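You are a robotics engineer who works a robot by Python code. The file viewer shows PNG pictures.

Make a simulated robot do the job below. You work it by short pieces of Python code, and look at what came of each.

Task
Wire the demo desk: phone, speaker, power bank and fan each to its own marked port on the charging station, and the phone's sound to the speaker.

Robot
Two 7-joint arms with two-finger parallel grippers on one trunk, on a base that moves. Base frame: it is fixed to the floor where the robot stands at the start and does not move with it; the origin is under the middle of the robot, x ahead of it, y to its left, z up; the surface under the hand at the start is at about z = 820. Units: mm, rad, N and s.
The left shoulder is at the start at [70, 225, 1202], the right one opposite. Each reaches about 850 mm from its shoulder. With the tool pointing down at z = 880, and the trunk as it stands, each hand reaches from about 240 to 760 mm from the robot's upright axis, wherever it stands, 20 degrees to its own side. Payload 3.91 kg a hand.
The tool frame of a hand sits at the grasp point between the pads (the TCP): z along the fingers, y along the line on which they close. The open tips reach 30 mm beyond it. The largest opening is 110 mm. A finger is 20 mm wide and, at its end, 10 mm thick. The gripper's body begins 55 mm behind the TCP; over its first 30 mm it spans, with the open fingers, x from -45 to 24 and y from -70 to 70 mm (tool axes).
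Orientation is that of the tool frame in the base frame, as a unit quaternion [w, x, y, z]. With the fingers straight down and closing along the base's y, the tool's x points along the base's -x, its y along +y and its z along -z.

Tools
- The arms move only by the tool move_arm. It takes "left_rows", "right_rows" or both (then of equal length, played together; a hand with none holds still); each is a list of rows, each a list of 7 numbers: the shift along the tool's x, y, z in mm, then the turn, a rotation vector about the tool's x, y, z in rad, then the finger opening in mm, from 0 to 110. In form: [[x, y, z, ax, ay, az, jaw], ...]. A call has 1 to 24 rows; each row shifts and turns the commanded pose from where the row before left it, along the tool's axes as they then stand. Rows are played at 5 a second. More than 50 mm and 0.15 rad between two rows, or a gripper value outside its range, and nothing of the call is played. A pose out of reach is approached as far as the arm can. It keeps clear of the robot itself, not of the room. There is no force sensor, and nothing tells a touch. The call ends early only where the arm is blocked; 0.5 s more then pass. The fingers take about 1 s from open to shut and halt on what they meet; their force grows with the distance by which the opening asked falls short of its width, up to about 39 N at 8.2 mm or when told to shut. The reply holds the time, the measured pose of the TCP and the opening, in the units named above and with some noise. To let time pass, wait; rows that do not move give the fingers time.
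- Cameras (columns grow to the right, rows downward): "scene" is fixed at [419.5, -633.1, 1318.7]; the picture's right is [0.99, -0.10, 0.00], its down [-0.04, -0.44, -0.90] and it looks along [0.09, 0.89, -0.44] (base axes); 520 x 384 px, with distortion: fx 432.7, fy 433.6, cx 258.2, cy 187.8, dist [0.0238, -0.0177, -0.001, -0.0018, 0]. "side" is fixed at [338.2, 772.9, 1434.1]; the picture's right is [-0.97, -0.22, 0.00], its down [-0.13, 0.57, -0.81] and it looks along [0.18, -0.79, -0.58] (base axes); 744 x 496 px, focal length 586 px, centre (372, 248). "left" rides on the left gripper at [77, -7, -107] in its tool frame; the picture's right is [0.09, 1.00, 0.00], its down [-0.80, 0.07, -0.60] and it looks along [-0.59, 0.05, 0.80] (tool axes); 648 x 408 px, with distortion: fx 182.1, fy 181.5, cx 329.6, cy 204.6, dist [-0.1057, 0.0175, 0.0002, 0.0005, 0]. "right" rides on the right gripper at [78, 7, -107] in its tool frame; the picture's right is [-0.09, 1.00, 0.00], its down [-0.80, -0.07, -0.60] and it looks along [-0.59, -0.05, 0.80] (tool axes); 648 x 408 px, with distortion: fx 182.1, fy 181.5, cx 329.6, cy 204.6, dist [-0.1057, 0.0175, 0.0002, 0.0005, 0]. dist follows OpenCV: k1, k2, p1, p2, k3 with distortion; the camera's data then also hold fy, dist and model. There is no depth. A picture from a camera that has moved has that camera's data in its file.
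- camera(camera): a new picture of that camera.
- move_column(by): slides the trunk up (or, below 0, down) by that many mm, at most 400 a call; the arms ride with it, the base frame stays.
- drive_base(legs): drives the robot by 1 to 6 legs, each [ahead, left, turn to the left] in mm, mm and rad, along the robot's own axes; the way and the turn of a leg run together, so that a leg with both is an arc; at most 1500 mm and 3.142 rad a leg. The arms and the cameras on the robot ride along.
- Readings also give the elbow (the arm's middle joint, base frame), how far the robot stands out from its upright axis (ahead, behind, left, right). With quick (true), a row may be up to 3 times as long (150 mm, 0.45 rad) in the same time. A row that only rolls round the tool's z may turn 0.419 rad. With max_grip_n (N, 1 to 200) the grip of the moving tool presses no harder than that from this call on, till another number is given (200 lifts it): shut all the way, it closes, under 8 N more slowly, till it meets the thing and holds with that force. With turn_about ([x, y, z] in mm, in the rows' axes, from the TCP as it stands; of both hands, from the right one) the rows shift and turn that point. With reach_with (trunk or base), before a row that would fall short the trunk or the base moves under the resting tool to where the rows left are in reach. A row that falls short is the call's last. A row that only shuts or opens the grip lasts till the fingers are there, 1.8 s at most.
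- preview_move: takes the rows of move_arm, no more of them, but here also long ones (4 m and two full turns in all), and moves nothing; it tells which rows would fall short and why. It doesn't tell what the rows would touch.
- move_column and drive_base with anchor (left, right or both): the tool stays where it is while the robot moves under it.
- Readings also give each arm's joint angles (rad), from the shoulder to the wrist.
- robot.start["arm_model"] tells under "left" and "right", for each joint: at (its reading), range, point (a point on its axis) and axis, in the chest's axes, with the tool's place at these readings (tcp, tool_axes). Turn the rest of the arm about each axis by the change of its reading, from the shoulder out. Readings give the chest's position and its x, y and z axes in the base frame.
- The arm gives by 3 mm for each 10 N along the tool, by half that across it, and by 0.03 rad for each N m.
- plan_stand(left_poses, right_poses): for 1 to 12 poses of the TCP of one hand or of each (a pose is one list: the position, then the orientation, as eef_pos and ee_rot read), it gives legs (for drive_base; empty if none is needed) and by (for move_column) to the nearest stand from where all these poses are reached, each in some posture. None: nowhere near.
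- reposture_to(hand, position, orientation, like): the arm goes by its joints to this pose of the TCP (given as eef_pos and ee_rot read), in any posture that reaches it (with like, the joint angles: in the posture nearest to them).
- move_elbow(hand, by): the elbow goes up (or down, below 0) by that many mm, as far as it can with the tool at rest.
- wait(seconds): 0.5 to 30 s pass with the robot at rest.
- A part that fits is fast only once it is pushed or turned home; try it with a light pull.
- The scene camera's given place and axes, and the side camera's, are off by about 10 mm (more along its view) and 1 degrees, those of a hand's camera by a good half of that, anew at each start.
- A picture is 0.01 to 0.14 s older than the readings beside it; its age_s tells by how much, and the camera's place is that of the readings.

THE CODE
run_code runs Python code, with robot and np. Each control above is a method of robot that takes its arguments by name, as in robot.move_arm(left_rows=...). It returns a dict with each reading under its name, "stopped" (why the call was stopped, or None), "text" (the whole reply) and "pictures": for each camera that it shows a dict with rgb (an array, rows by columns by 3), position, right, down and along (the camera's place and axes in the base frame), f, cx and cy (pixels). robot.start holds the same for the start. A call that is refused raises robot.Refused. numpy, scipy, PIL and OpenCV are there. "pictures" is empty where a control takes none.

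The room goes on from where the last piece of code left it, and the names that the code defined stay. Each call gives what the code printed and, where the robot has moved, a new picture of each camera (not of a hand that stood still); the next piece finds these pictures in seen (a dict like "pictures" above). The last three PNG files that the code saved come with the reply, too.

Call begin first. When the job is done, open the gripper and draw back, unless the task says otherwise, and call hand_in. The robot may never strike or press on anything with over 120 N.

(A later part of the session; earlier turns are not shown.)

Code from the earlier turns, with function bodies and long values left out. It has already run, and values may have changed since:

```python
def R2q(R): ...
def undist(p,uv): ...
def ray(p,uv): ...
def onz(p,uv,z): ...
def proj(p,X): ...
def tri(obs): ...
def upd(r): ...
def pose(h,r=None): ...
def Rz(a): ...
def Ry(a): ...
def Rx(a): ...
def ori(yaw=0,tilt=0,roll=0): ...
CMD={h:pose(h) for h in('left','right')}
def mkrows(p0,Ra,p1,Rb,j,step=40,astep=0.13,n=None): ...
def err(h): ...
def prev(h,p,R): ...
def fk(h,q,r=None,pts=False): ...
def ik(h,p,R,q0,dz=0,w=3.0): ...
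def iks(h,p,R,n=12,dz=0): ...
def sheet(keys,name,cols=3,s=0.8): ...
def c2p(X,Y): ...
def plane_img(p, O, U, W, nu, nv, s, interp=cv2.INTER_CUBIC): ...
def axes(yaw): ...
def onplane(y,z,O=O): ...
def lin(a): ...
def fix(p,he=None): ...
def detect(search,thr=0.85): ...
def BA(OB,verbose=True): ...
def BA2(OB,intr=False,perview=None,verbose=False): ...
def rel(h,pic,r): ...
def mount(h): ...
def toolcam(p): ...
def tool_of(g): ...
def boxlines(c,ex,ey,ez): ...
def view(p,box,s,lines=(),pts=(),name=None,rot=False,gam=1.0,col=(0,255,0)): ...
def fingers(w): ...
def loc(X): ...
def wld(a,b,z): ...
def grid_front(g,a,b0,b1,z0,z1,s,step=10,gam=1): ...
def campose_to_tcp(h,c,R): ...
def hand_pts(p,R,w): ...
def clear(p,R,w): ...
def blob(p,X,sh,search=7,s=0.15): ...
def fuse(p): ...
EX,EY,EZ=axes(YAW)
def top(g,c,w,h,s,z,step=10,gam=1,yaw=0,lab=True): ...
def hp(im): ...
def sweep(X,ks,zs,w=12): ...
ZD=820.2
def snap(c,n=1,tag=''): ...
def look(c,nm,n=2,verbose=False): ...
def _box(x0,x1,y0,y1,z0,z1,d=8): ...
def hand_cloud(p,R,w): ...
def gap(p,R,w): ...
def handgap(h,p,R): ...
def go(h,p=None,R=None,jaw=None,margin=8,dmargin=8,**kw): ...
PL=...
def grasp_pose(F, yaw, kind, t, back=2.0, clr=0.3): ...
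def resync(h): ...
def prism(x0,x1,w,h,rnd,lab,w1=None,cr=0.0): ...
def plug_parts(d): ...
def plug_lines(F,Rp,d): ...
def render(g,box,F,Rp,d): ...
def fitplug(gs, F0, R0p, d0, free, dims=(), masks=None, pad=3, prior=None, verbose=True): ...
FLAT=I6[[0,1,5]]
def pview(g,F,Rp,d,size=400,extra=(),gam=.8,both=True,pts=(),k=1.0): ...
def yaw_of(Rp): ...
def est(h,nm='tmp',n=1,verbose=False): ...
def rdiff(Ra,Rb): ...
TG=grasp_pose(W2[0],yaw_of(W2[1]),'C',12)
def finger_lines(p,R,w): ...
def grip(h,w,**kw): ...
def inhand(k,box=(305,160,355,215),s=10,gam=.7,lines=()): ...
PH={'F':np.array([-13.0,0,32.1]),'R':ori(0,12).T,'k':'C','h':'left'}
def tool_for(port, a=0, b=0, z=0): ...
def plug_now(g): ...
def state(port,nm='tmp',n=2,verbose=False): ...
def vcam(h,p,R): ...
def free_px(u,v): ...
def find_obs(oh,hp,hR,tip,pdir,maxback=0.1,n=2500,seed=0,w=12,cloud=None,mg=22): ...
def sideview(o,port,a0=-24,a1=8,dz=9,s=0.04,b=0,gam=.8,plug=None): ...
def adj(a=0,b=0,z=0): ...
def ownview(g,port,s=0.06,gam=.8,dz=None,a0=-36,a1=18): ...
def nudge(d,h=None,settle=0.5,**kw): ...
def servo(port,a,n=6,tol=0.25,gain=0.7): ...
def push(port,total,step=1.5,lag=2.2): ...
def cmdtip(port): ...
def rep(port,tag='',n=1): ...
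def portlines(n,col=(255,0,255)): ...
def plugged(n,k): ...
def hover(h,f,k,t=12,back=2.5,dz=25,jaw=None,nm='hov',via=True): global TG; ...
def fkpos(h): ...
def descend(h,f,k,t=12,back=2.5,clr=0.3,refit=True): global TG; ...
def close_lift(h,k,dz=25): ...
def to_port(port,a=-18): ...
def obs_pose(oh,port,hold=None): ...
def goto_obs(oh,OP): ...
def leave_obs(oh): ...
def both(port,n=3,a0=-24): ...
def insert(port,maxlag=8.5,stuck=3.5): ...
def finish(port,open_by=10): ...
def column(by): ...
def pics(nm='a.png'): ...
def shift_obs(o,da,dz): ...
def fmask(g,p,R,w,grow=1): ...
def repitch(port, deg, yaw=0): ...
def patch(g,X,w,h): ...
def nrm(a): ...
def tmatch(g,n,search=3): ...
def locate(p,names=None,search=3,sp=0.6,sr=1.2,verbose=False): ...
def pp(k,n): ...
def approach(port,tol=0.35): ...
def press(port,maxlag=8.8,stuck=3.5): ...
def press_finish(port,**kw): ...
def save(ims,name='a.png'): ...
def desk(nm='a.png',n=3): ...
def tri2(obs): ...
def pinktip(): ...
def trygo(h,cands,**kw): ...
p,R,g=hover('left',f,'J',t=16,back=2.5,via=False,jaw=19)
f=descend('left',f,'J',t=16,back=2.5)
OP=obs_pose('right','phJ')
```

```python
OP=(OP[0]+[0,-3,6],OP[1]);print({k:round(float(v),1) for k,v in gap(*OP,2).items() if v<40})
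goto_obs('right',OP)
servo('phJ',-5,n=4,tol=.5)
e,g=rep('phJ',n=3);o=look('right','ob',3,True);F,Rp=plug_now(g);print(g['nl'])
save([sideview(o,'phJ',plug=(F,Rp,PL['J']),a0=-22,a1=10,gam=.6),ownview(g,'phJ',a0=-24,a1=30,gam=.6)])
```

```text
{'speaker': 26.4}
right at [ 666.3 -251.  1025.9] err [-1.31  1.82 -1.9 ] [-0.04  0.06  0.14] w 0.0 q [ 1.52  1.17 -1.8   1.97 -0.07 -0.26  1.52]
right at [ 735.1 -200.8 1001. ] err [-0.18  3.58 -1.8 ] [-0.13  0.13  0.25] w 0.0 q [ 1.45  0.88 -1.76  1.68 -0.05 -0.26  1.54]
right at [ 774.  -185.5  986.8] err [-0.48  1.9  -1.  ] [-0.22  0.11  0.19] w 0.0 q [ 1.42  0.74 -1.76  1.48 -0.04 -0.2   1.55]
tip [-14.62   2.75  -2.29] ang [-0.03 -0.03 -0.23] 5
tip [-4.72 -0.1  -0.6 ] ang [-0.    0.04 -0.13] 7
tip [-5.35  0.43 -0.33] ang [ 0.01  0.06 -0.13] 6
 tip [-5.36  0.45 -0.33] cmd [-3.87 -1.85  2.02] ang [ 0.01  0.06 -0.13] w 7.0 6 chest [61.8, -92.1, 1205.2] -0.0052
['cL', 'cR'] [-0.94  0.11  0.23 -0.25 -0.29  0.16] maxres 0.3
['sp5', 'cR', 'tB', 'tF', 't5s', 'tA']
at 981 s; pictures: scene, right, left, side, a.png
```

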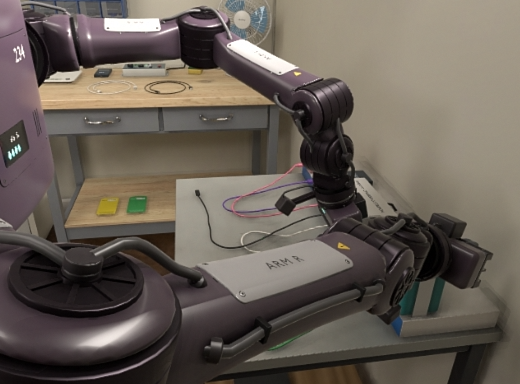

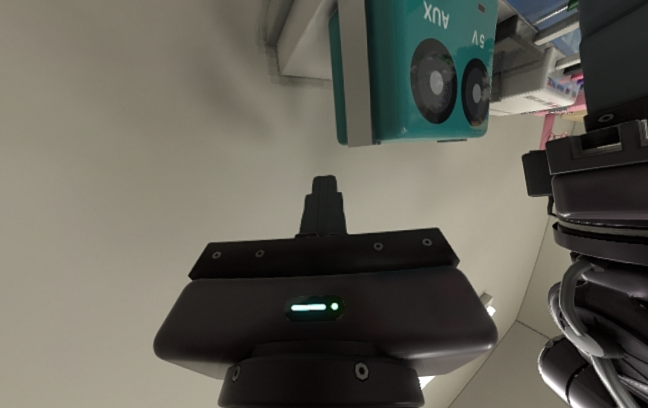

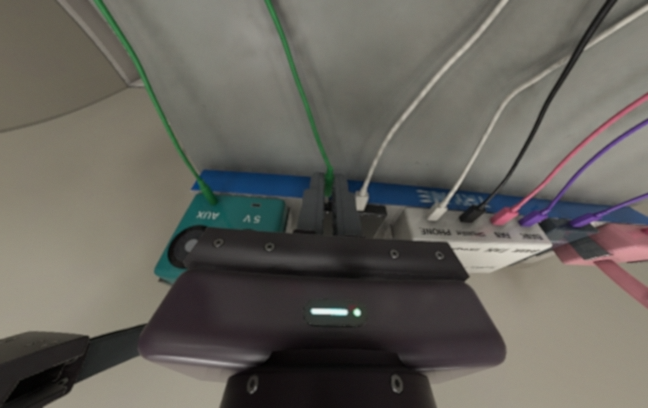

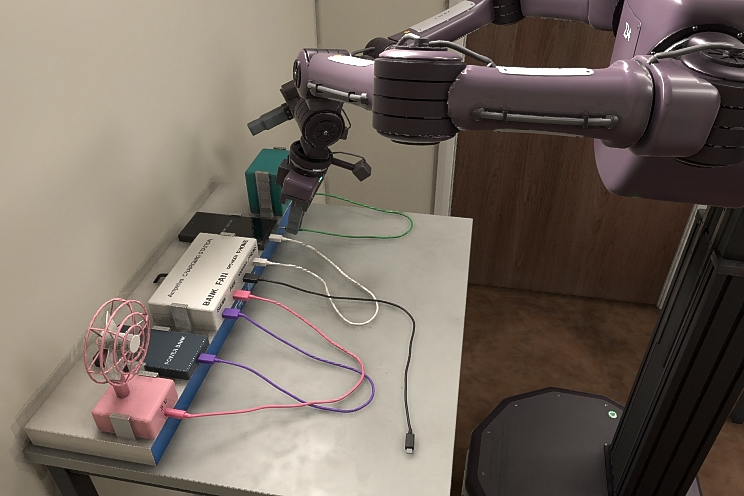

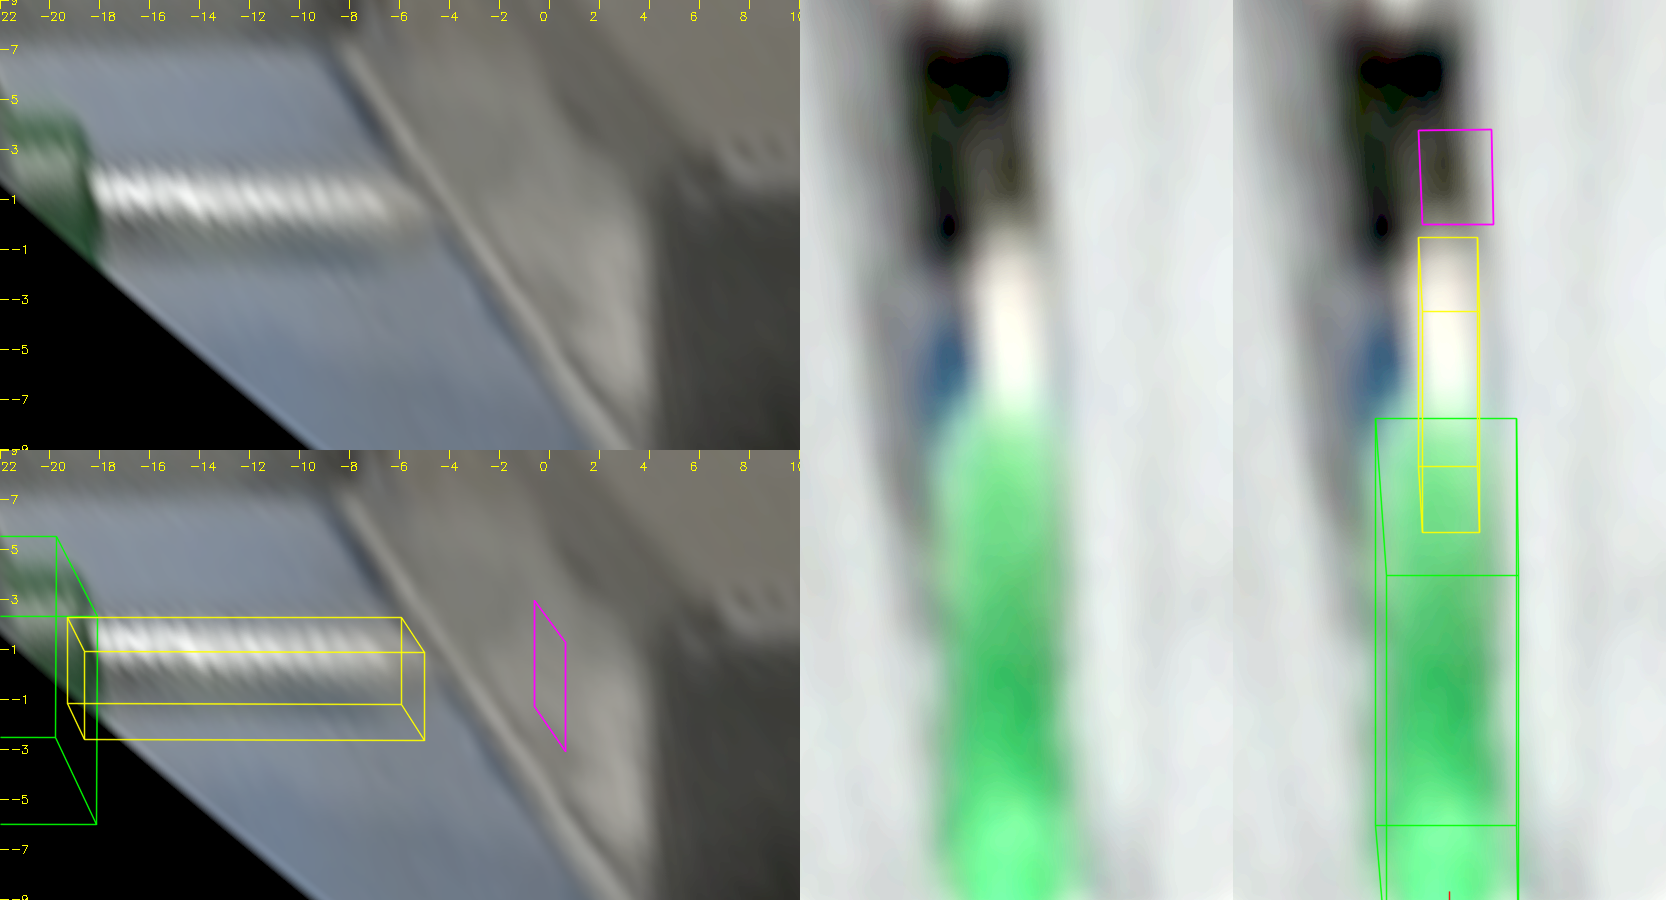

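```python
adj(0.3,0.1,0.3);repitch('phJ',1.5)
p,R=CMD['right'];print(handgap('right',p-45*EX-5*EY,R))
go('right',p-45*EX-5*EY,step=15);upd(robot.wait(seconds=.6))
servo('phJ',-6,n=3,tol=.4)
e,g=rep('phJ',n=3);o=look('right','ob',5,True);F,Rp=plug_now(g);print(g['nl'])
sv=sideview(o,'phJ',plug=(F,Rp,PL['J']),a0=-22,a1=10,gam=1.0)
save([np.clip(sv.astype(float)*1.8,0,255),ownview(g,'phJ',a0=-24,a1=30,gam=.6)])
```

```text
59.356335689559835
right at [ 729.1 -194.   987.1] err [-0.68  0.64 -0.7 ] [-0.04  0.06  0.14] w 0.0 q [ 1.4   0.86 -1.76  1.68 -0.02 -0.28  1.51]
tip [-5.98  0.34  0.57] ang [-0.13  0.26 -0.24] 4
tip [-5.43 -0.63 -0.32] ang [-0.1   0.26 -0.22] 5
tip [-5.92 -0.13 -0.14] ang [-0.12  0.24 -0.2 ] 5
 tip [-6.02 -0.06 -0.06] cmd [-3.98 -1.55  2.14] ang [-0.1   0.24 -0.22] w 7.0 6 chest [61.7, -92.3, 1203.5] -0.005
['sp5', 'cL', 'cR', 't5s', 'tA'] [-0.45  0.15 -0.53  0.66 -1.15 -1.93] maxres 2.5
['sp5', 'tB', 'tF', 'tP', 't5s', 'tA']
at 985 s; pictures: scene, right, side, a.png
```

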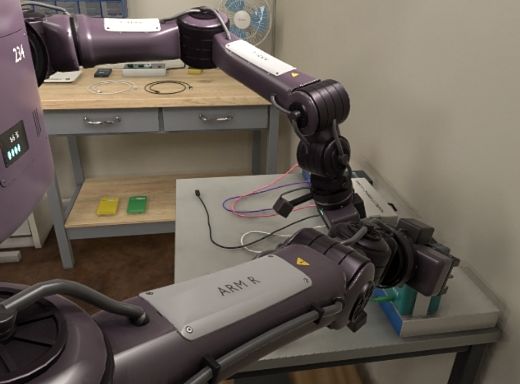

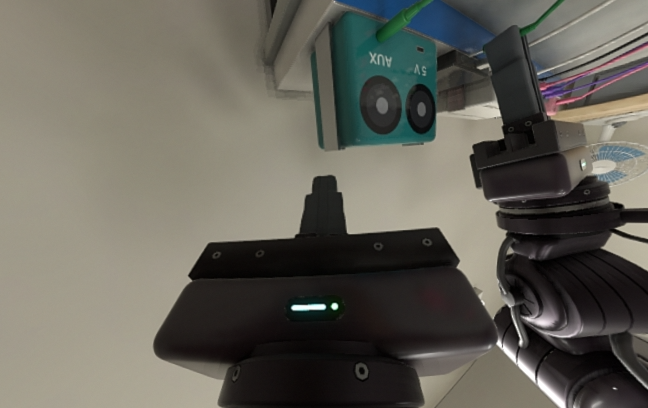

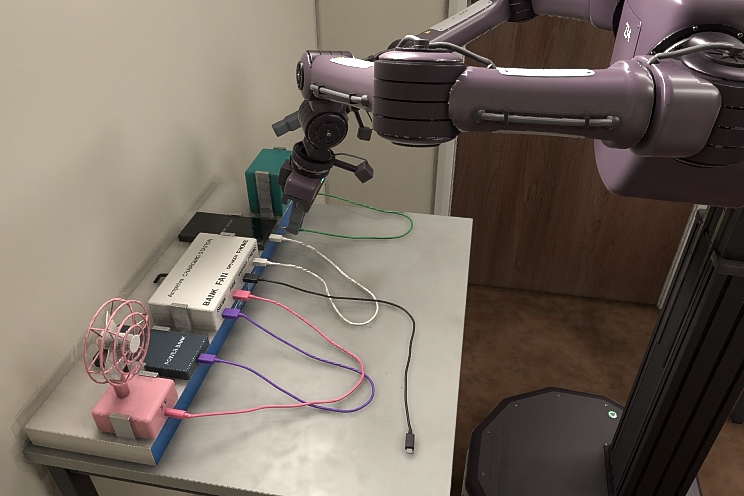

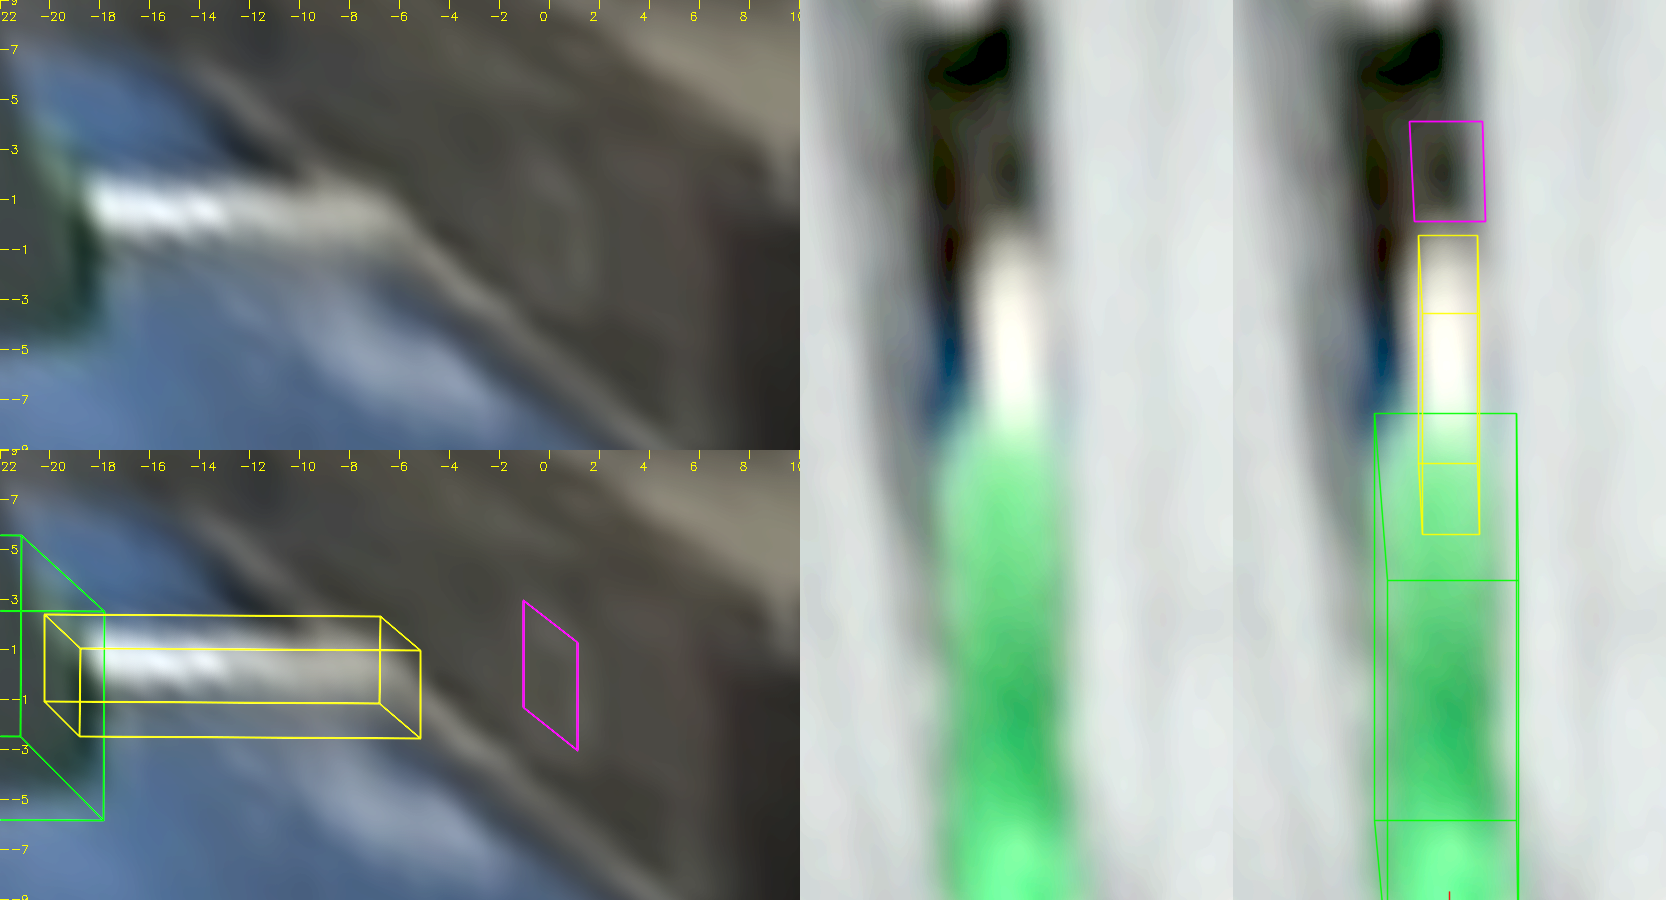

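```python
go('right',OP[0],step=15);upd(robot.wait(seconds=.6))
approach('phJ',tol=0.3)
ok=press('phJ');print(ok);_=both('phJ',a0=-22)
```

```text
right at [ 774.7 -185.   987.3] err [ 0.22  2.4  -0.5 ] [-0.13  0.04  0.08] w 0.0 q [ 1.41  0.74 -1.74  1.48 -0.04 -0.2   1.54]
start tip [-5.9   0.03 -0.1 ] cmd [-3.98 -1.55  2.14] ang [-0.11  0.24 -0.21] w 7.0 6 chest [61.3, -91.3, 1206.4] -0.0053
near tip [-4.7  -0.    0.02] cmd [-2.78 -1.56  2.2 ] ang [-0.14  0.24 -0.23] w 7.0 4 chest [61.2, -91.3, 1206.4] -0.0052
near tip [-3.01 -0.02  0.  ] cmd [-1.58 -1.56  2.19] ang [-0.13  0.29 -0.15] w 7.0 6 chest [61.2, -91.3, 1206.4] -0.0052
near tip [-1.78  0.08  0.19] cmd [-0.38 -1.55  2.19] ang [-0.09  0.32 -0.17] w 7.0 7 chest [61.2, -91.3, 1206.4] -0.0052
near tip [-1.33  0.44 -0.73] cmd [ 0.3  -1.6   2.08] ang [-0.13  0.28 -0.2 ] w 7.0 6 chest [61.2, -91.3, 1206.4] -0.0052
near tip [-0.86  0.29 -0.06] cmd [ 0.3  -1.86  2.52] ang [-0.1   0.31 -0.18] w 7.0 6 chest [61.2, -91.3, 1206.4] -0.0052
 tip [-0.86  0.3  -0.05] cmd [ 0.3  -1.86  2.52] ang [-0.1   0.31 -0.18] w 7.0 6 chest [61.2, -91.3, 1206.4] -0.0052
push lag -0.0 tip [-0.13 -0.04  0.46] cmd [ 1.3  -1.86  2.52] ang [-0.09  0.27 -0.21] w 7.0 6 chest [61.3, -91.3, 1206.4] -0.0052
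push lag 0.3 tip [ 0.73 -0.66 -0.31] cmd [ 2.3  -1.86  2.29] ang [-0.11  0.28 -0.2 ] w 7.0 6 chest [61.3, -91.3, 1206.4] -0.0052
push lag 0.4 tip [1.88 0.05 0.08] cmd [ 3.3  -1.53  2.44] ang [-0.11  0.31 -0.27] w 7.0 7 chest [61.2, -91.5, 1206.4] -0.0052
push lag 0.3 tip [ 2.71 -0.1   0.01] cmd [ 4.8  -1.83  2.53] ang [-0.09  0.37 -0.22] w 7.0 7 chest [62.3, -92.1, 1206.1] -0.005
push lag 0.9 tip [3.77 0.01 0.06] cmd [ 6.3  -2.01  2.55] ang [-0.09  0.57 -0.23] w 7.0 7 chest [61.9, -92.1, 1206.1] -0.0046
push lag 1.4 tip [ 4.4  -0.15 -0.  ] cmd [ 7.8  -2.08  2.58] ang [-0.06  0.58 -0.2 ] w 7.0 7 chest [60.8, -92.3, 1206.5] -0.0045
push lag 2.2 tip [ 6.66 -0.09  0.03] cmd [ 9.3  -2.15  2.58] ang [-0.07  0.49 -0.18] w 7.0 7 chest [61.3, -92.2, 1206.5] -0.0048
push lag 1.5 tip [ 7.11 -0.02  0.07] cmd [10.8  -2.17  2.58] ang [-0.09  0.61 -0.2 ] w 7.0 7 chest [60.8, -92.3, 1206.5] -0.0044
push lag 2.5 tip [ 7.72 -0.07 -0.  ] cmd [12.3  -2.17  2.6 ] ang [-0.09  0.74 -0.24] w 7.0 6 chest [60.3, -92.4, 1207.4] -0.0041
push lag 3.4 tip [ 8.28 -0.15 -0.02] cmd [13.8  -2.18  2.58] ang [ 0.01  0.87 -0.24] w 7.0 6 chest [59.9, -92.3, 1207.4] -0.0036
push lag 4.4 tip [ 8.96 -0.14 -0.01] cmd [15.3  -2.2   2.58] ang [ 0.05  0.97 -0.26] w 7.0 6 chest [59.2, -90.6, 1207.0] -0.0032
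push lag 5.2 tip [ 9.37 -0.16 -0.03] cmd [16.3  -2.21  2.57] ang [ 0.07  1.07 -0.25] w 7.0 6 chest [58.9, -90.6, 1207.0] -0.003
push lag 5.8 tip [11.68 -0.17  0.06] cmd [17.3  -2.22  2.56] ang [ 0.08  0.97 -0.22] w 7.0 7 chest [59.6, -90.6, 1207.0] -0.0035
push lag 4.5 tip [12.82 -0.06  0.06] cmd [18.8  -2.23  2.59] ang [ 0.01  0.93 -0.26] w 7.0 6 chest [59.5, -90.6, 1207.0] -0.0035
HOME
True
 tip [12.82 -0.09  0.05] cmd [18.8  -2.23  2.59] ang [ 0.01  0.94 -0.25] w 7.0 6 chest [59.5, -90.6, 1207.0] -0.0035
['sp5', 'cL', 'cR'] [ 0.03 -0.36 -0.49 -0.7  -2.24 -3.08] maxres 2.4
at 1005 s; pictures: scene, right, left, side, a.png
```

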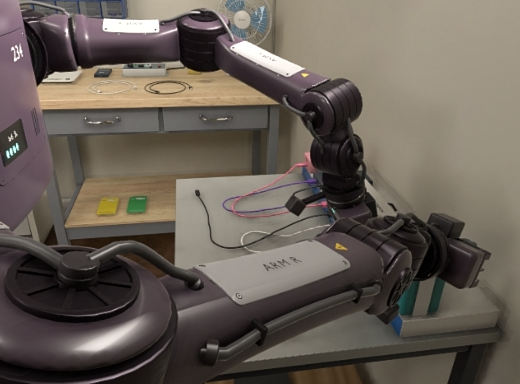

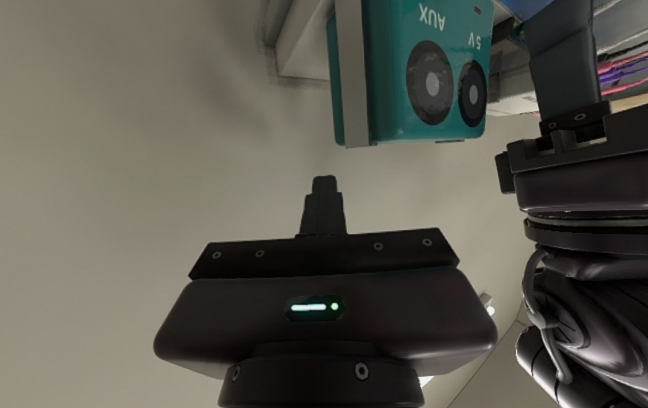

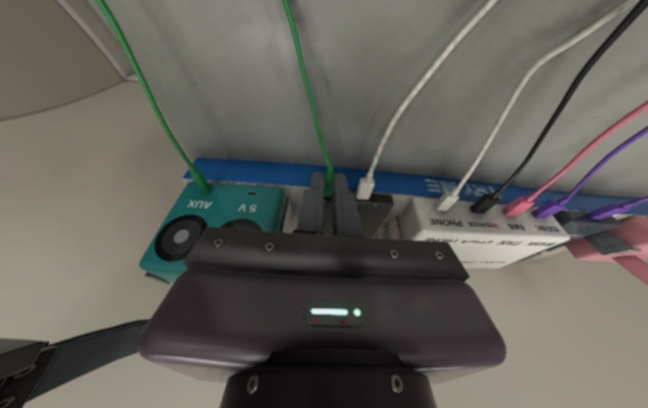

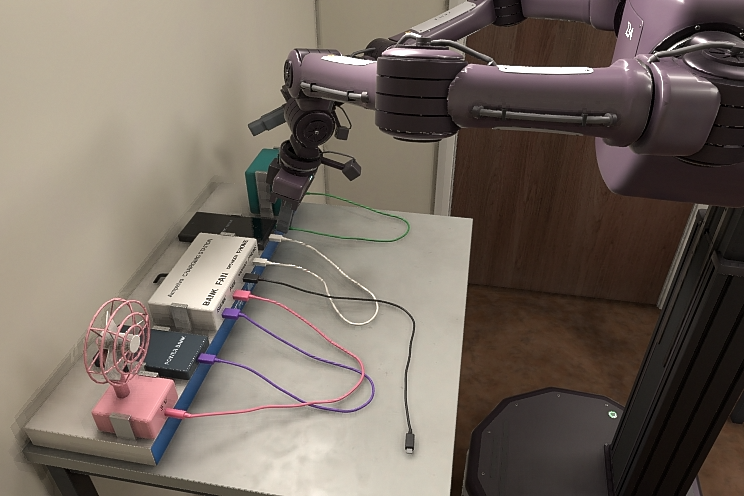

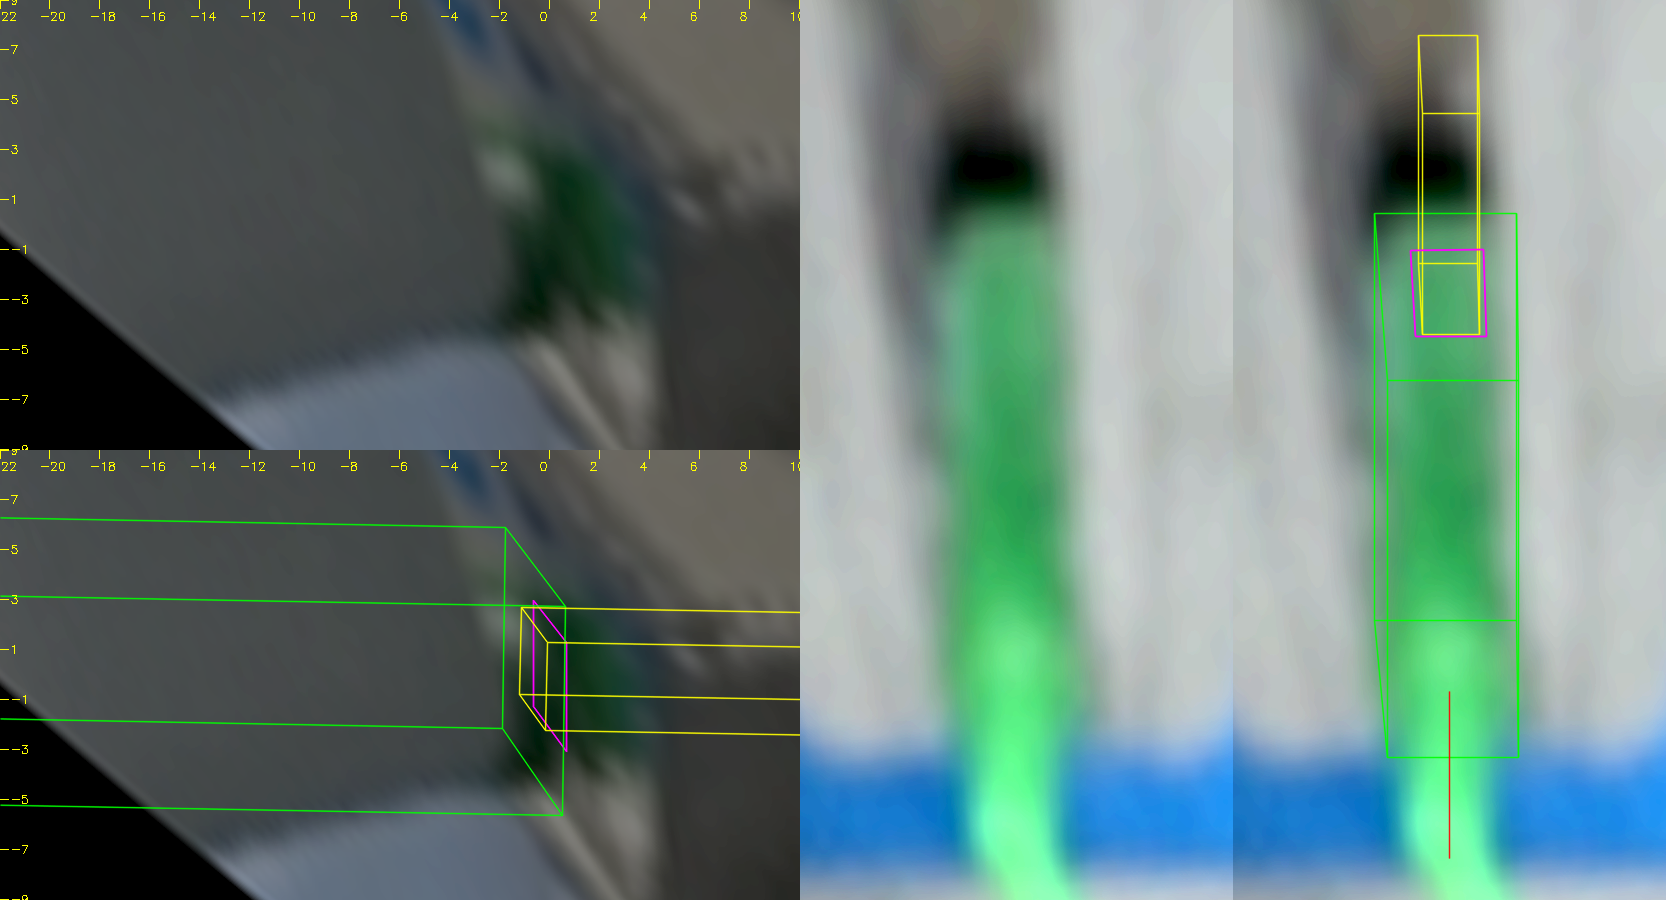

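```python
nudge((1.5,0,0));rep('phJ','seat');nudge((1.2,0,0));rep('phJ','seat');finish('phJ',open_by=8)
```

```text
seat tip [13.5  -0.17  0.09] cmd [20.3  -2.23  2.59] ang [ 0.02  1.06 -0.22] w 7.0 7 chest [59.0, -90.6, 1207.0] -0.0031
seat tip [13.59 -0.26 -0.03] cmd [21.5  -2.23  2.59] ang [ 0.03  1.27 -0.19] w 7.0 6 chest [59.0, -91.2, 1206.1] -0.0026
 tip [13.59 -0.26 -0.03] cmd [21.5  -2.23  2.59] ang [ 0.03  1.27 -0.19] w 7.0 6 chest [59.0, -91.2, 1206.1] -0.0026
neutral tip [13.56 -0.22  0.13] cmd [14.74 -2.23  2.59] ang [-0.03  0.05 -0.06] w 7.0 6 chest [61.8, -90.6, 1206.5] -0.0058
pull tip [13.5  -0.19  0.2 ] cmd [12.54 -2.23  2.59] ang [-0.11 -0.19 -0.02] w 7.0 6 chest [63.5, -91.7, 1205.4] -0.0064
back tip [13.52 -0.21  0.16] cmd [15.74 -2.23  2.59] ang [ 0.    0.09 -0.05] w 7.0 6 chest [61.4, -90.0, 1205.8] -0.0052
moved by the pull -0.06373901242934998
width 16.2 None
 tip [ 9.99 -0.11 25.58] cmd [11.74 -2.23 27.59] ang [ 0.13  0.18 -0.05] w 16.2 7 chest [61.5, -90.4, 1205.8] -0.0052
['sp5', 'cL', 'cR', 't5s'] [-1.33  1.5  -0.78 -0.05 -1.25 -1.48] maxres 4.1
at 1016 s; pictures: scene, left, side, a.png
```

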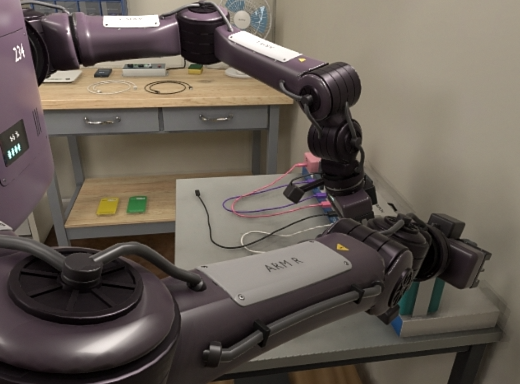

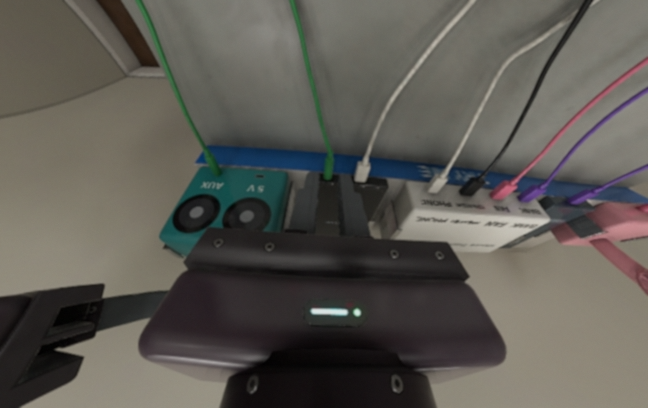

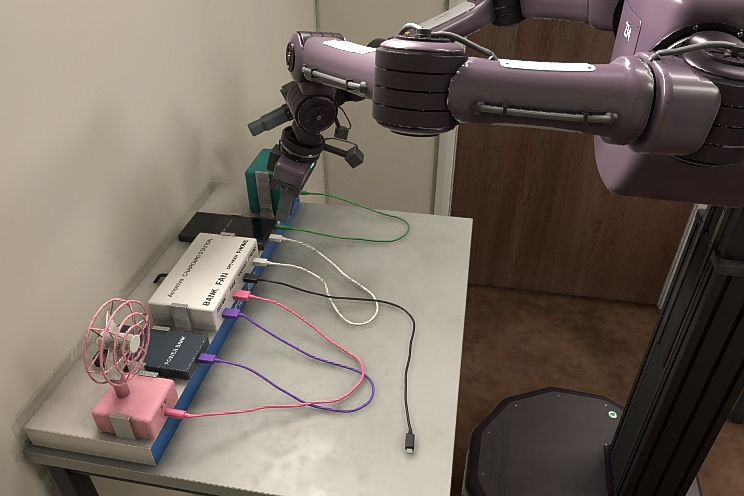

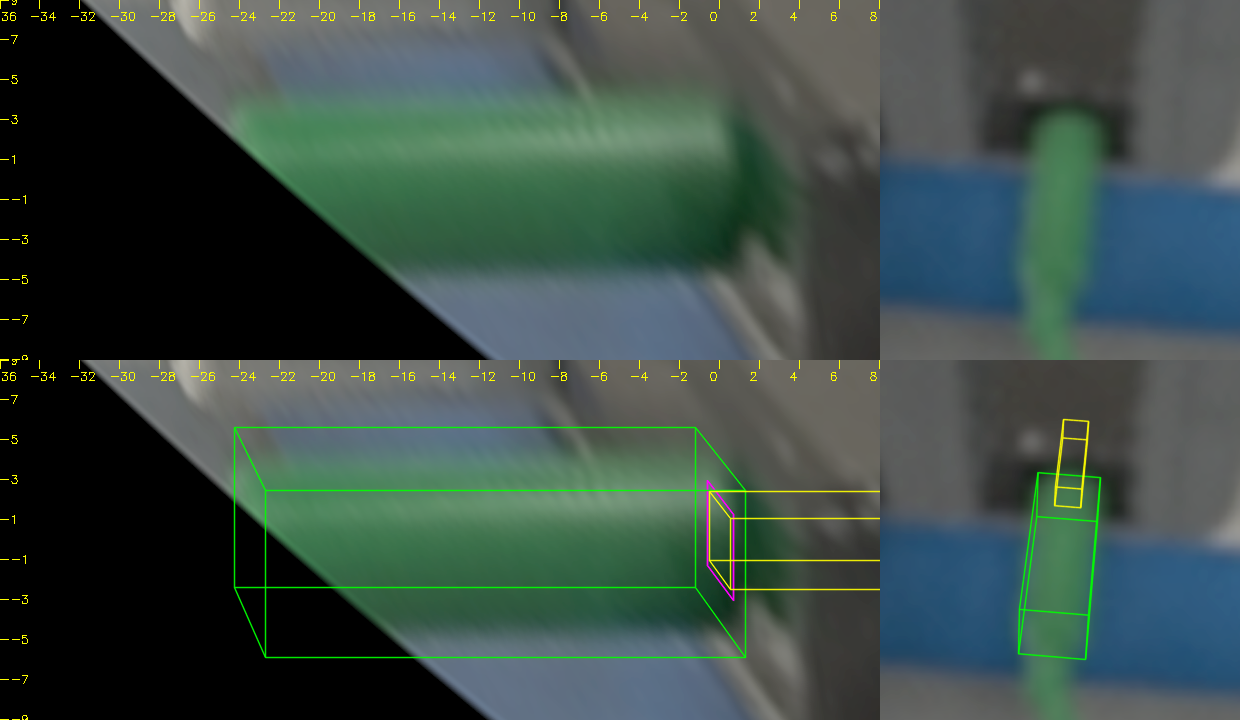

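```python
go('left',CMD['left'][0]+[-45,3,35],margin=0,step=15); plugged('phJ','J'); leave_obs('right')
go('right',[600,-380,1030],ori(25,60))
go('left',[520,80,980],ori(-90,14),jaw=28)
go('left',[440,230,960],ori(-190,14))
go('left',[398,305,920],ori(-262,14))
upd(robot.wait(seconds=.5));g=look('left','mu2',3,True)
save([top(g,(395,320),90,90,0.12,ZD+3.25,gam=.7)])
```

```text
left at [635.3 -32.1 950.1] err [-1.9   2.72 -1.35] [-0.09 -0.02 -0.04] w 16.2 q [ 1.72  0.33 -1.78  1.46 -1.3  -0.12  2.74]
right at [ 735.3 -202.9 1002.4] err [ 0.02  1.48 -0.4 ] [-0.22  0.01  0.01] w 0.0 q [ 1.42  0.88 -1.73  1.67 -0.06 -0.25  1.52]
right at [ 667.8 -251.5 1026.7] err [ 0.19  1.32 -1.1 ] [-0.13  0.13  0.25] w 0.0 q [ 1.44  1.17 -1.72  1.96 -0.09 -0.26  1.49]
right at [ 600.2 -379.7 1030.3] err [0.2 0.3 0.3] [0.1  0.01 0.01] w 0.0 q [ 1.52  1.58 -1.66  2.13 -0.41 -0.13  1.56]
left at [518.4  82.2 978.4] err [-1.6  2.2 -1.6] [-0.46  0.01  0.08] w 27.9 q [ 1.92  0.91 -1.89  1.92 -1.24  0.31  1.04]
left at [439.1 233.6 957.3] err [-0.9  3.6 -2.7] [-0.3   0.22 -0.14] w 27.9 q [ 2.25  1.   -2.39  1.96 -1.44  0.39 -0.96]
Traceback (most recent call last):
  File "code146", line 5, in <module>
    go('left',[398,305,920],ori(-262,14))
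    ~~^^^^^^^^^^^^^^^^^^^^^^^^^^^^^^^^^^^
  File "code25", line 33, in go
    if t!='every row is in reach': raise RuntimeError(t)
                                   ^^^^^^^^^^^^^^^^^^^^^
RuntimeError: left hand would fall short: row 7, 8 (row 7: joint 3, 5 at its end (1 is at the shoulder); short by 4.0 mm and 0.035 rad; another posture of the arm reaches the last pose; with reach_with the robot looks for a place from which the rows are in reach)
at 1028 s; pictures: scene, right, left, side
```

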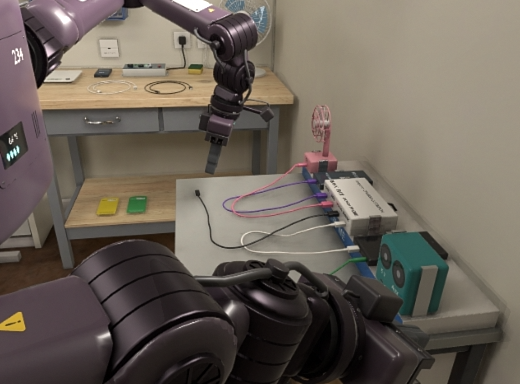

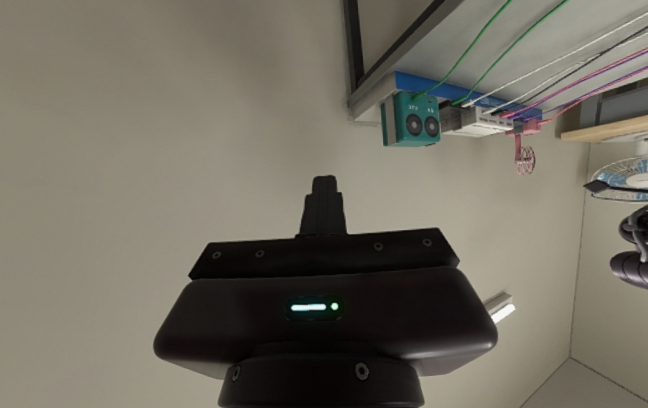

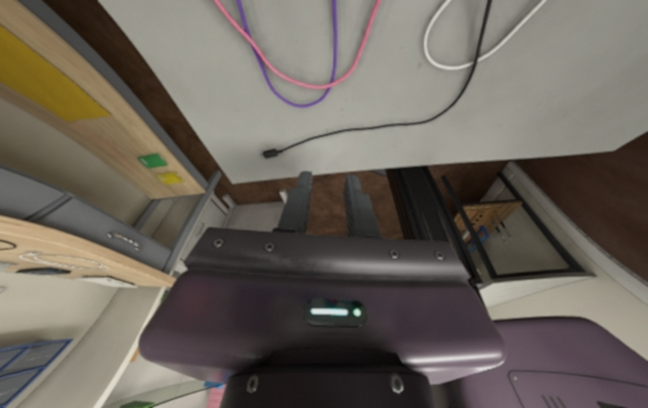

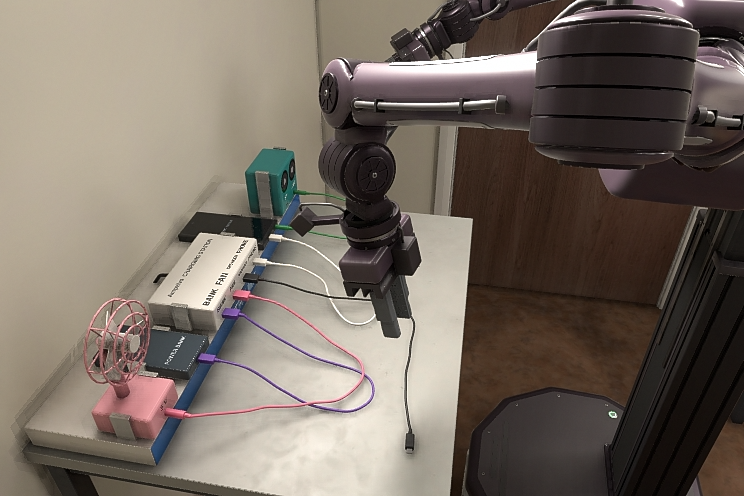

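```python
for z in (900,880,853):
  for t in (12,14):
    print(z,t,prev('left',[396,313,z],ori(-261,t))[:130])
```

```text
900 12 every row is in reach
900 14 every row is in reach
880 12 every row is in reach
880 14 every row is in reach
853 12 every row is in reach
853 14 every row is in reach
at 1028 s; pictures: scene, side
```

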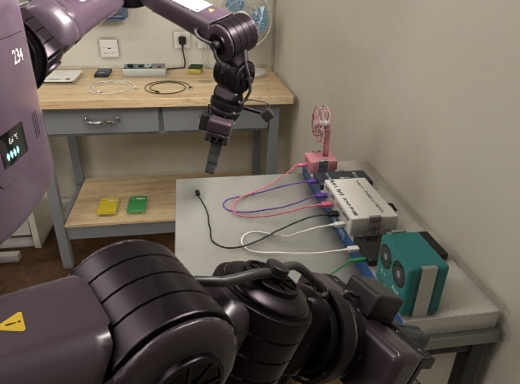

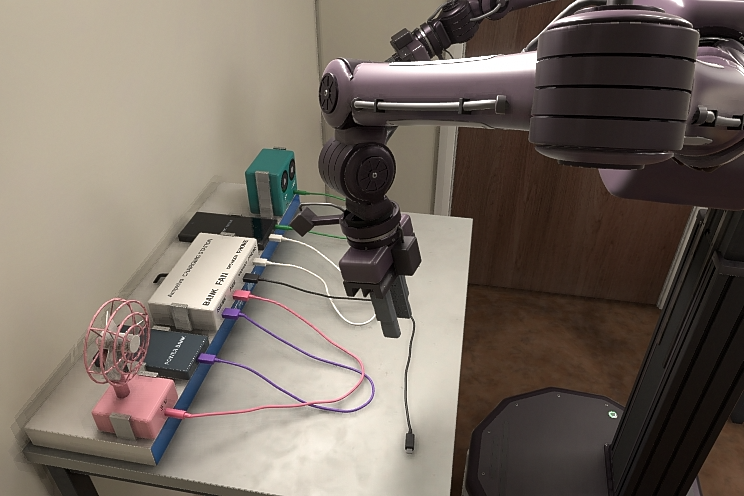

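```python
go('left',[396,310,885],ori(-261,13),step=25)
upd(robot.wait(seconds=.5));g=look('left','mu2',3,True)
f=fitplug([g],np.array([394.5,332,ZD+3.25]),Rz(98),PL['U'],FLAT,prior=[4,4,6])
save([top(g,(395,320),70,70,0.0875,ZD+3.25,gam=.7),pview(g,*f,size=400,gam=.7)])
```

```text
left at [394.8 314.6 881.8] err [-1.2  4.6 -3.2] [ 0.18  0.18 -0.41] w 27.9 q [ 2.21  1.37 -2.5   2.12 -1.42 -0.21 -2.28]
fit [394.98 335.16 823.45] ypr [97.72  0.    0.  ] dx [ 3.06 -0.91 -0.28] {} rms 5.0
at 1031 s; pictures: scene, left, side, a.png
```

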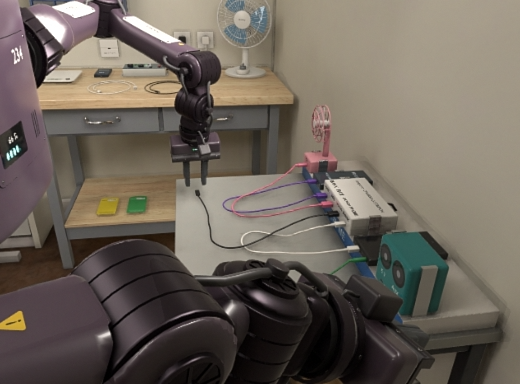

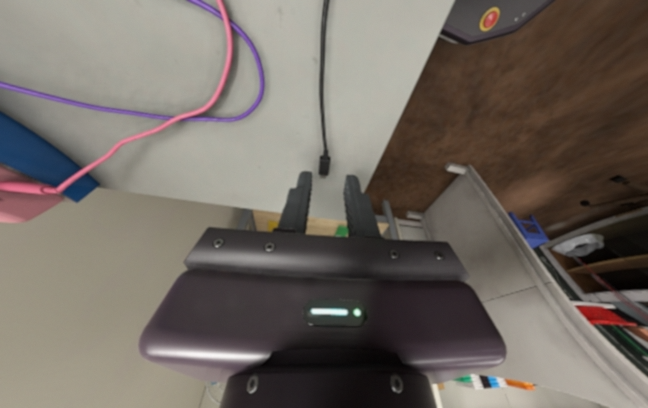

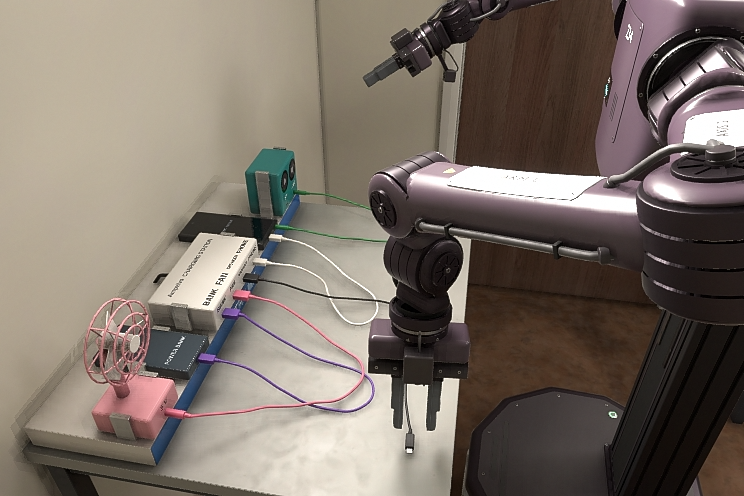

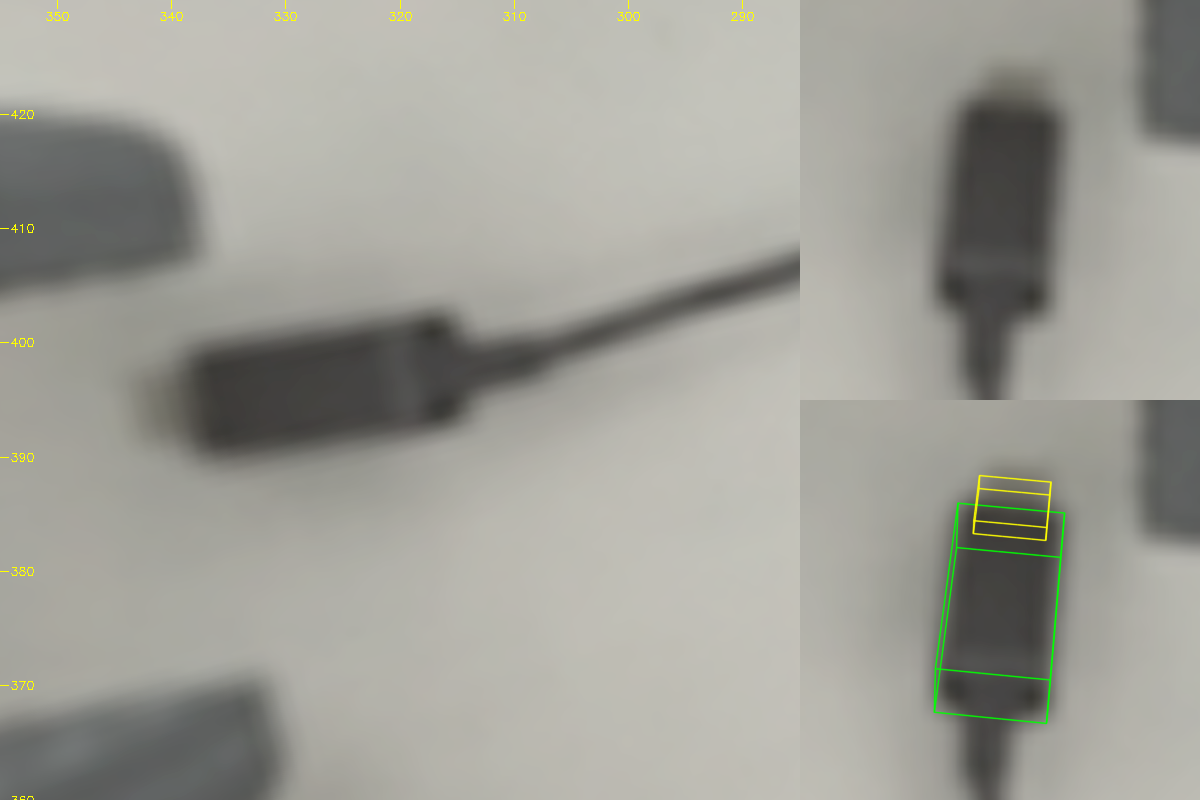

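```python
p,R,g=hover('left',f,'U',t=13,back=2.5,via=False,jaw=26)
f=fitplug([g],f[0],f[1],PL['U'],FLAT,prior=[3,3,5])
f=descend('left',f,'U',t=13,back=2.5)
```

```text
left at [394.7 320.6 872.5] err [-2.83  4.26 -4.48] [-0.14 -0.08  0.02] w 26.0 q [ 2.19  1.39 -2.51  2.1  -1.4  -0.23 -2.33]
pose err [-2.23  4.66 -4.64] [-0.11 -0.12  0.04] []
fit [394.99 334.57 823.45] ypr [96.89  0.    0.  ] dx [-0.59  0.07 -0.83] {} rms 5.5
12 tool-target [-2.58  3.39  9.78] ang [-0.03 -0.07 -0.11] plug shift [ 0.96 -0.47  0.  ] -1.5 0
4 tool-target [ 0.59 -0.3   3.54] ang [-0.01  0.06 -0.07] plug shift [-0.86  0.66  0.  ] 1.4 0
0 tool-target [0.6  1.34 0.4 ] ang [ 0.02  0.07 -0.03] plug shift [1.37 0.16 0.  ] 0.6 0
in hand [-11.41   0.    32.33] lateral 0.8555314537634361
at 1037 s; pictures: scene, left, side, a.png
```

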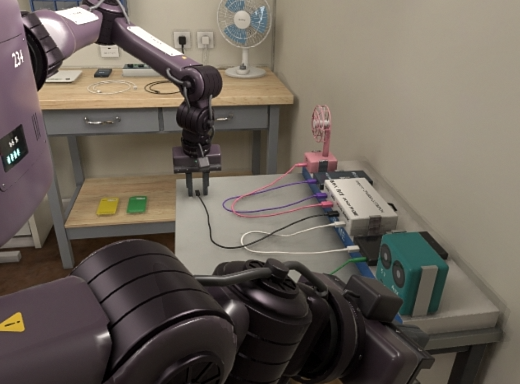

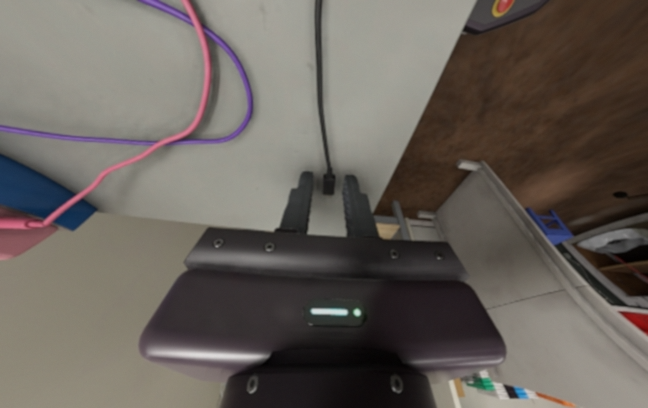

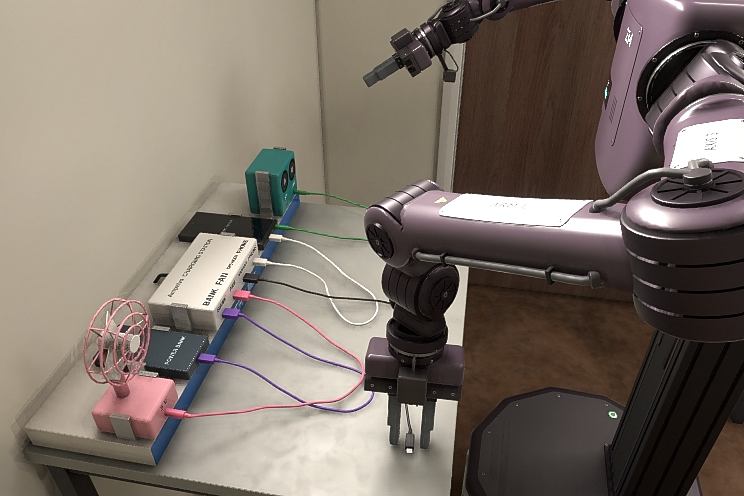

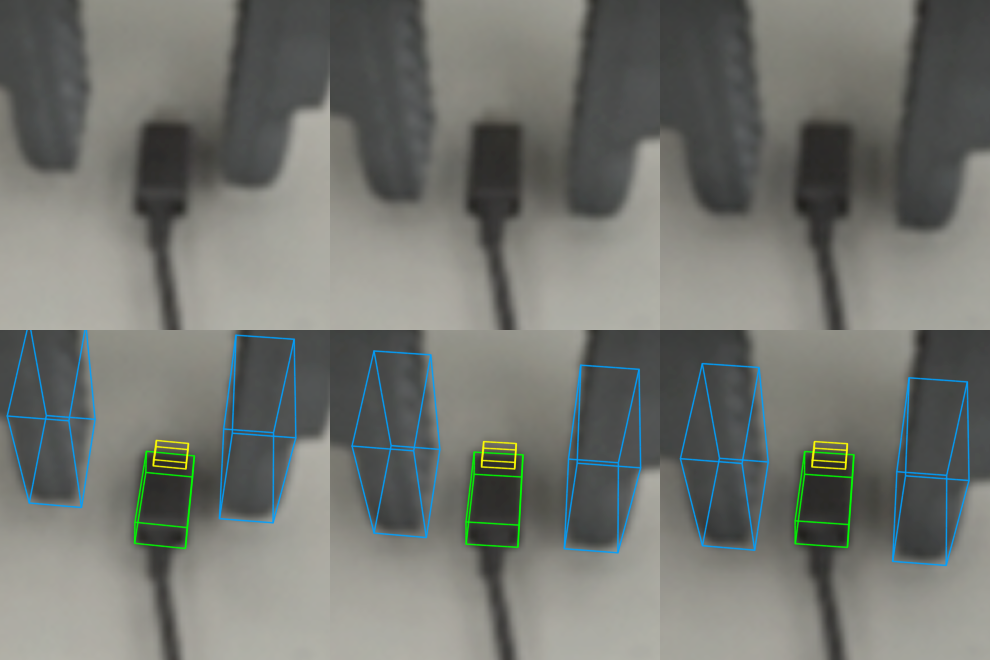

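```python
go('left',CMD['left'][0]+[-0.3,-0.5,-0.8],step=2,dmargin=-5,verbose=False);upd(robot.wait(seconds=.5))
p,R,g=est('left','desc',4);f2=fitplug([g],f[0],f[1],PL['U'],FLAT,prior=[2,2,4])
PH['F']=(f2[0]-p)@R*[1,0,1];print(PH['F'],(f2[0]-p)@R,p-TG[0])
close_lift('left','U')
```

```text
fit [395.46 335.85 823.45] ypr [95.47  0.    0.  ] dx [ 0.26 -0.15  0.07] {} rms 6.9
[-11.72   0.    31.7 ] [-11.72   0.74  31.7 ] [ 0.79  0.75 -0.3 ]
width 13.9 None
width 9.7 None
left at [397.7 315.6 876.2] err [-1.42  2.67 -2.43] [-0.16  0.03 -0.01] w 9.7 q [ 2.08  1.41 -2.35  2.11 -1.45 -0.24 -2.36]
at 1042 s; pictures: scene, left, side, b.png
```

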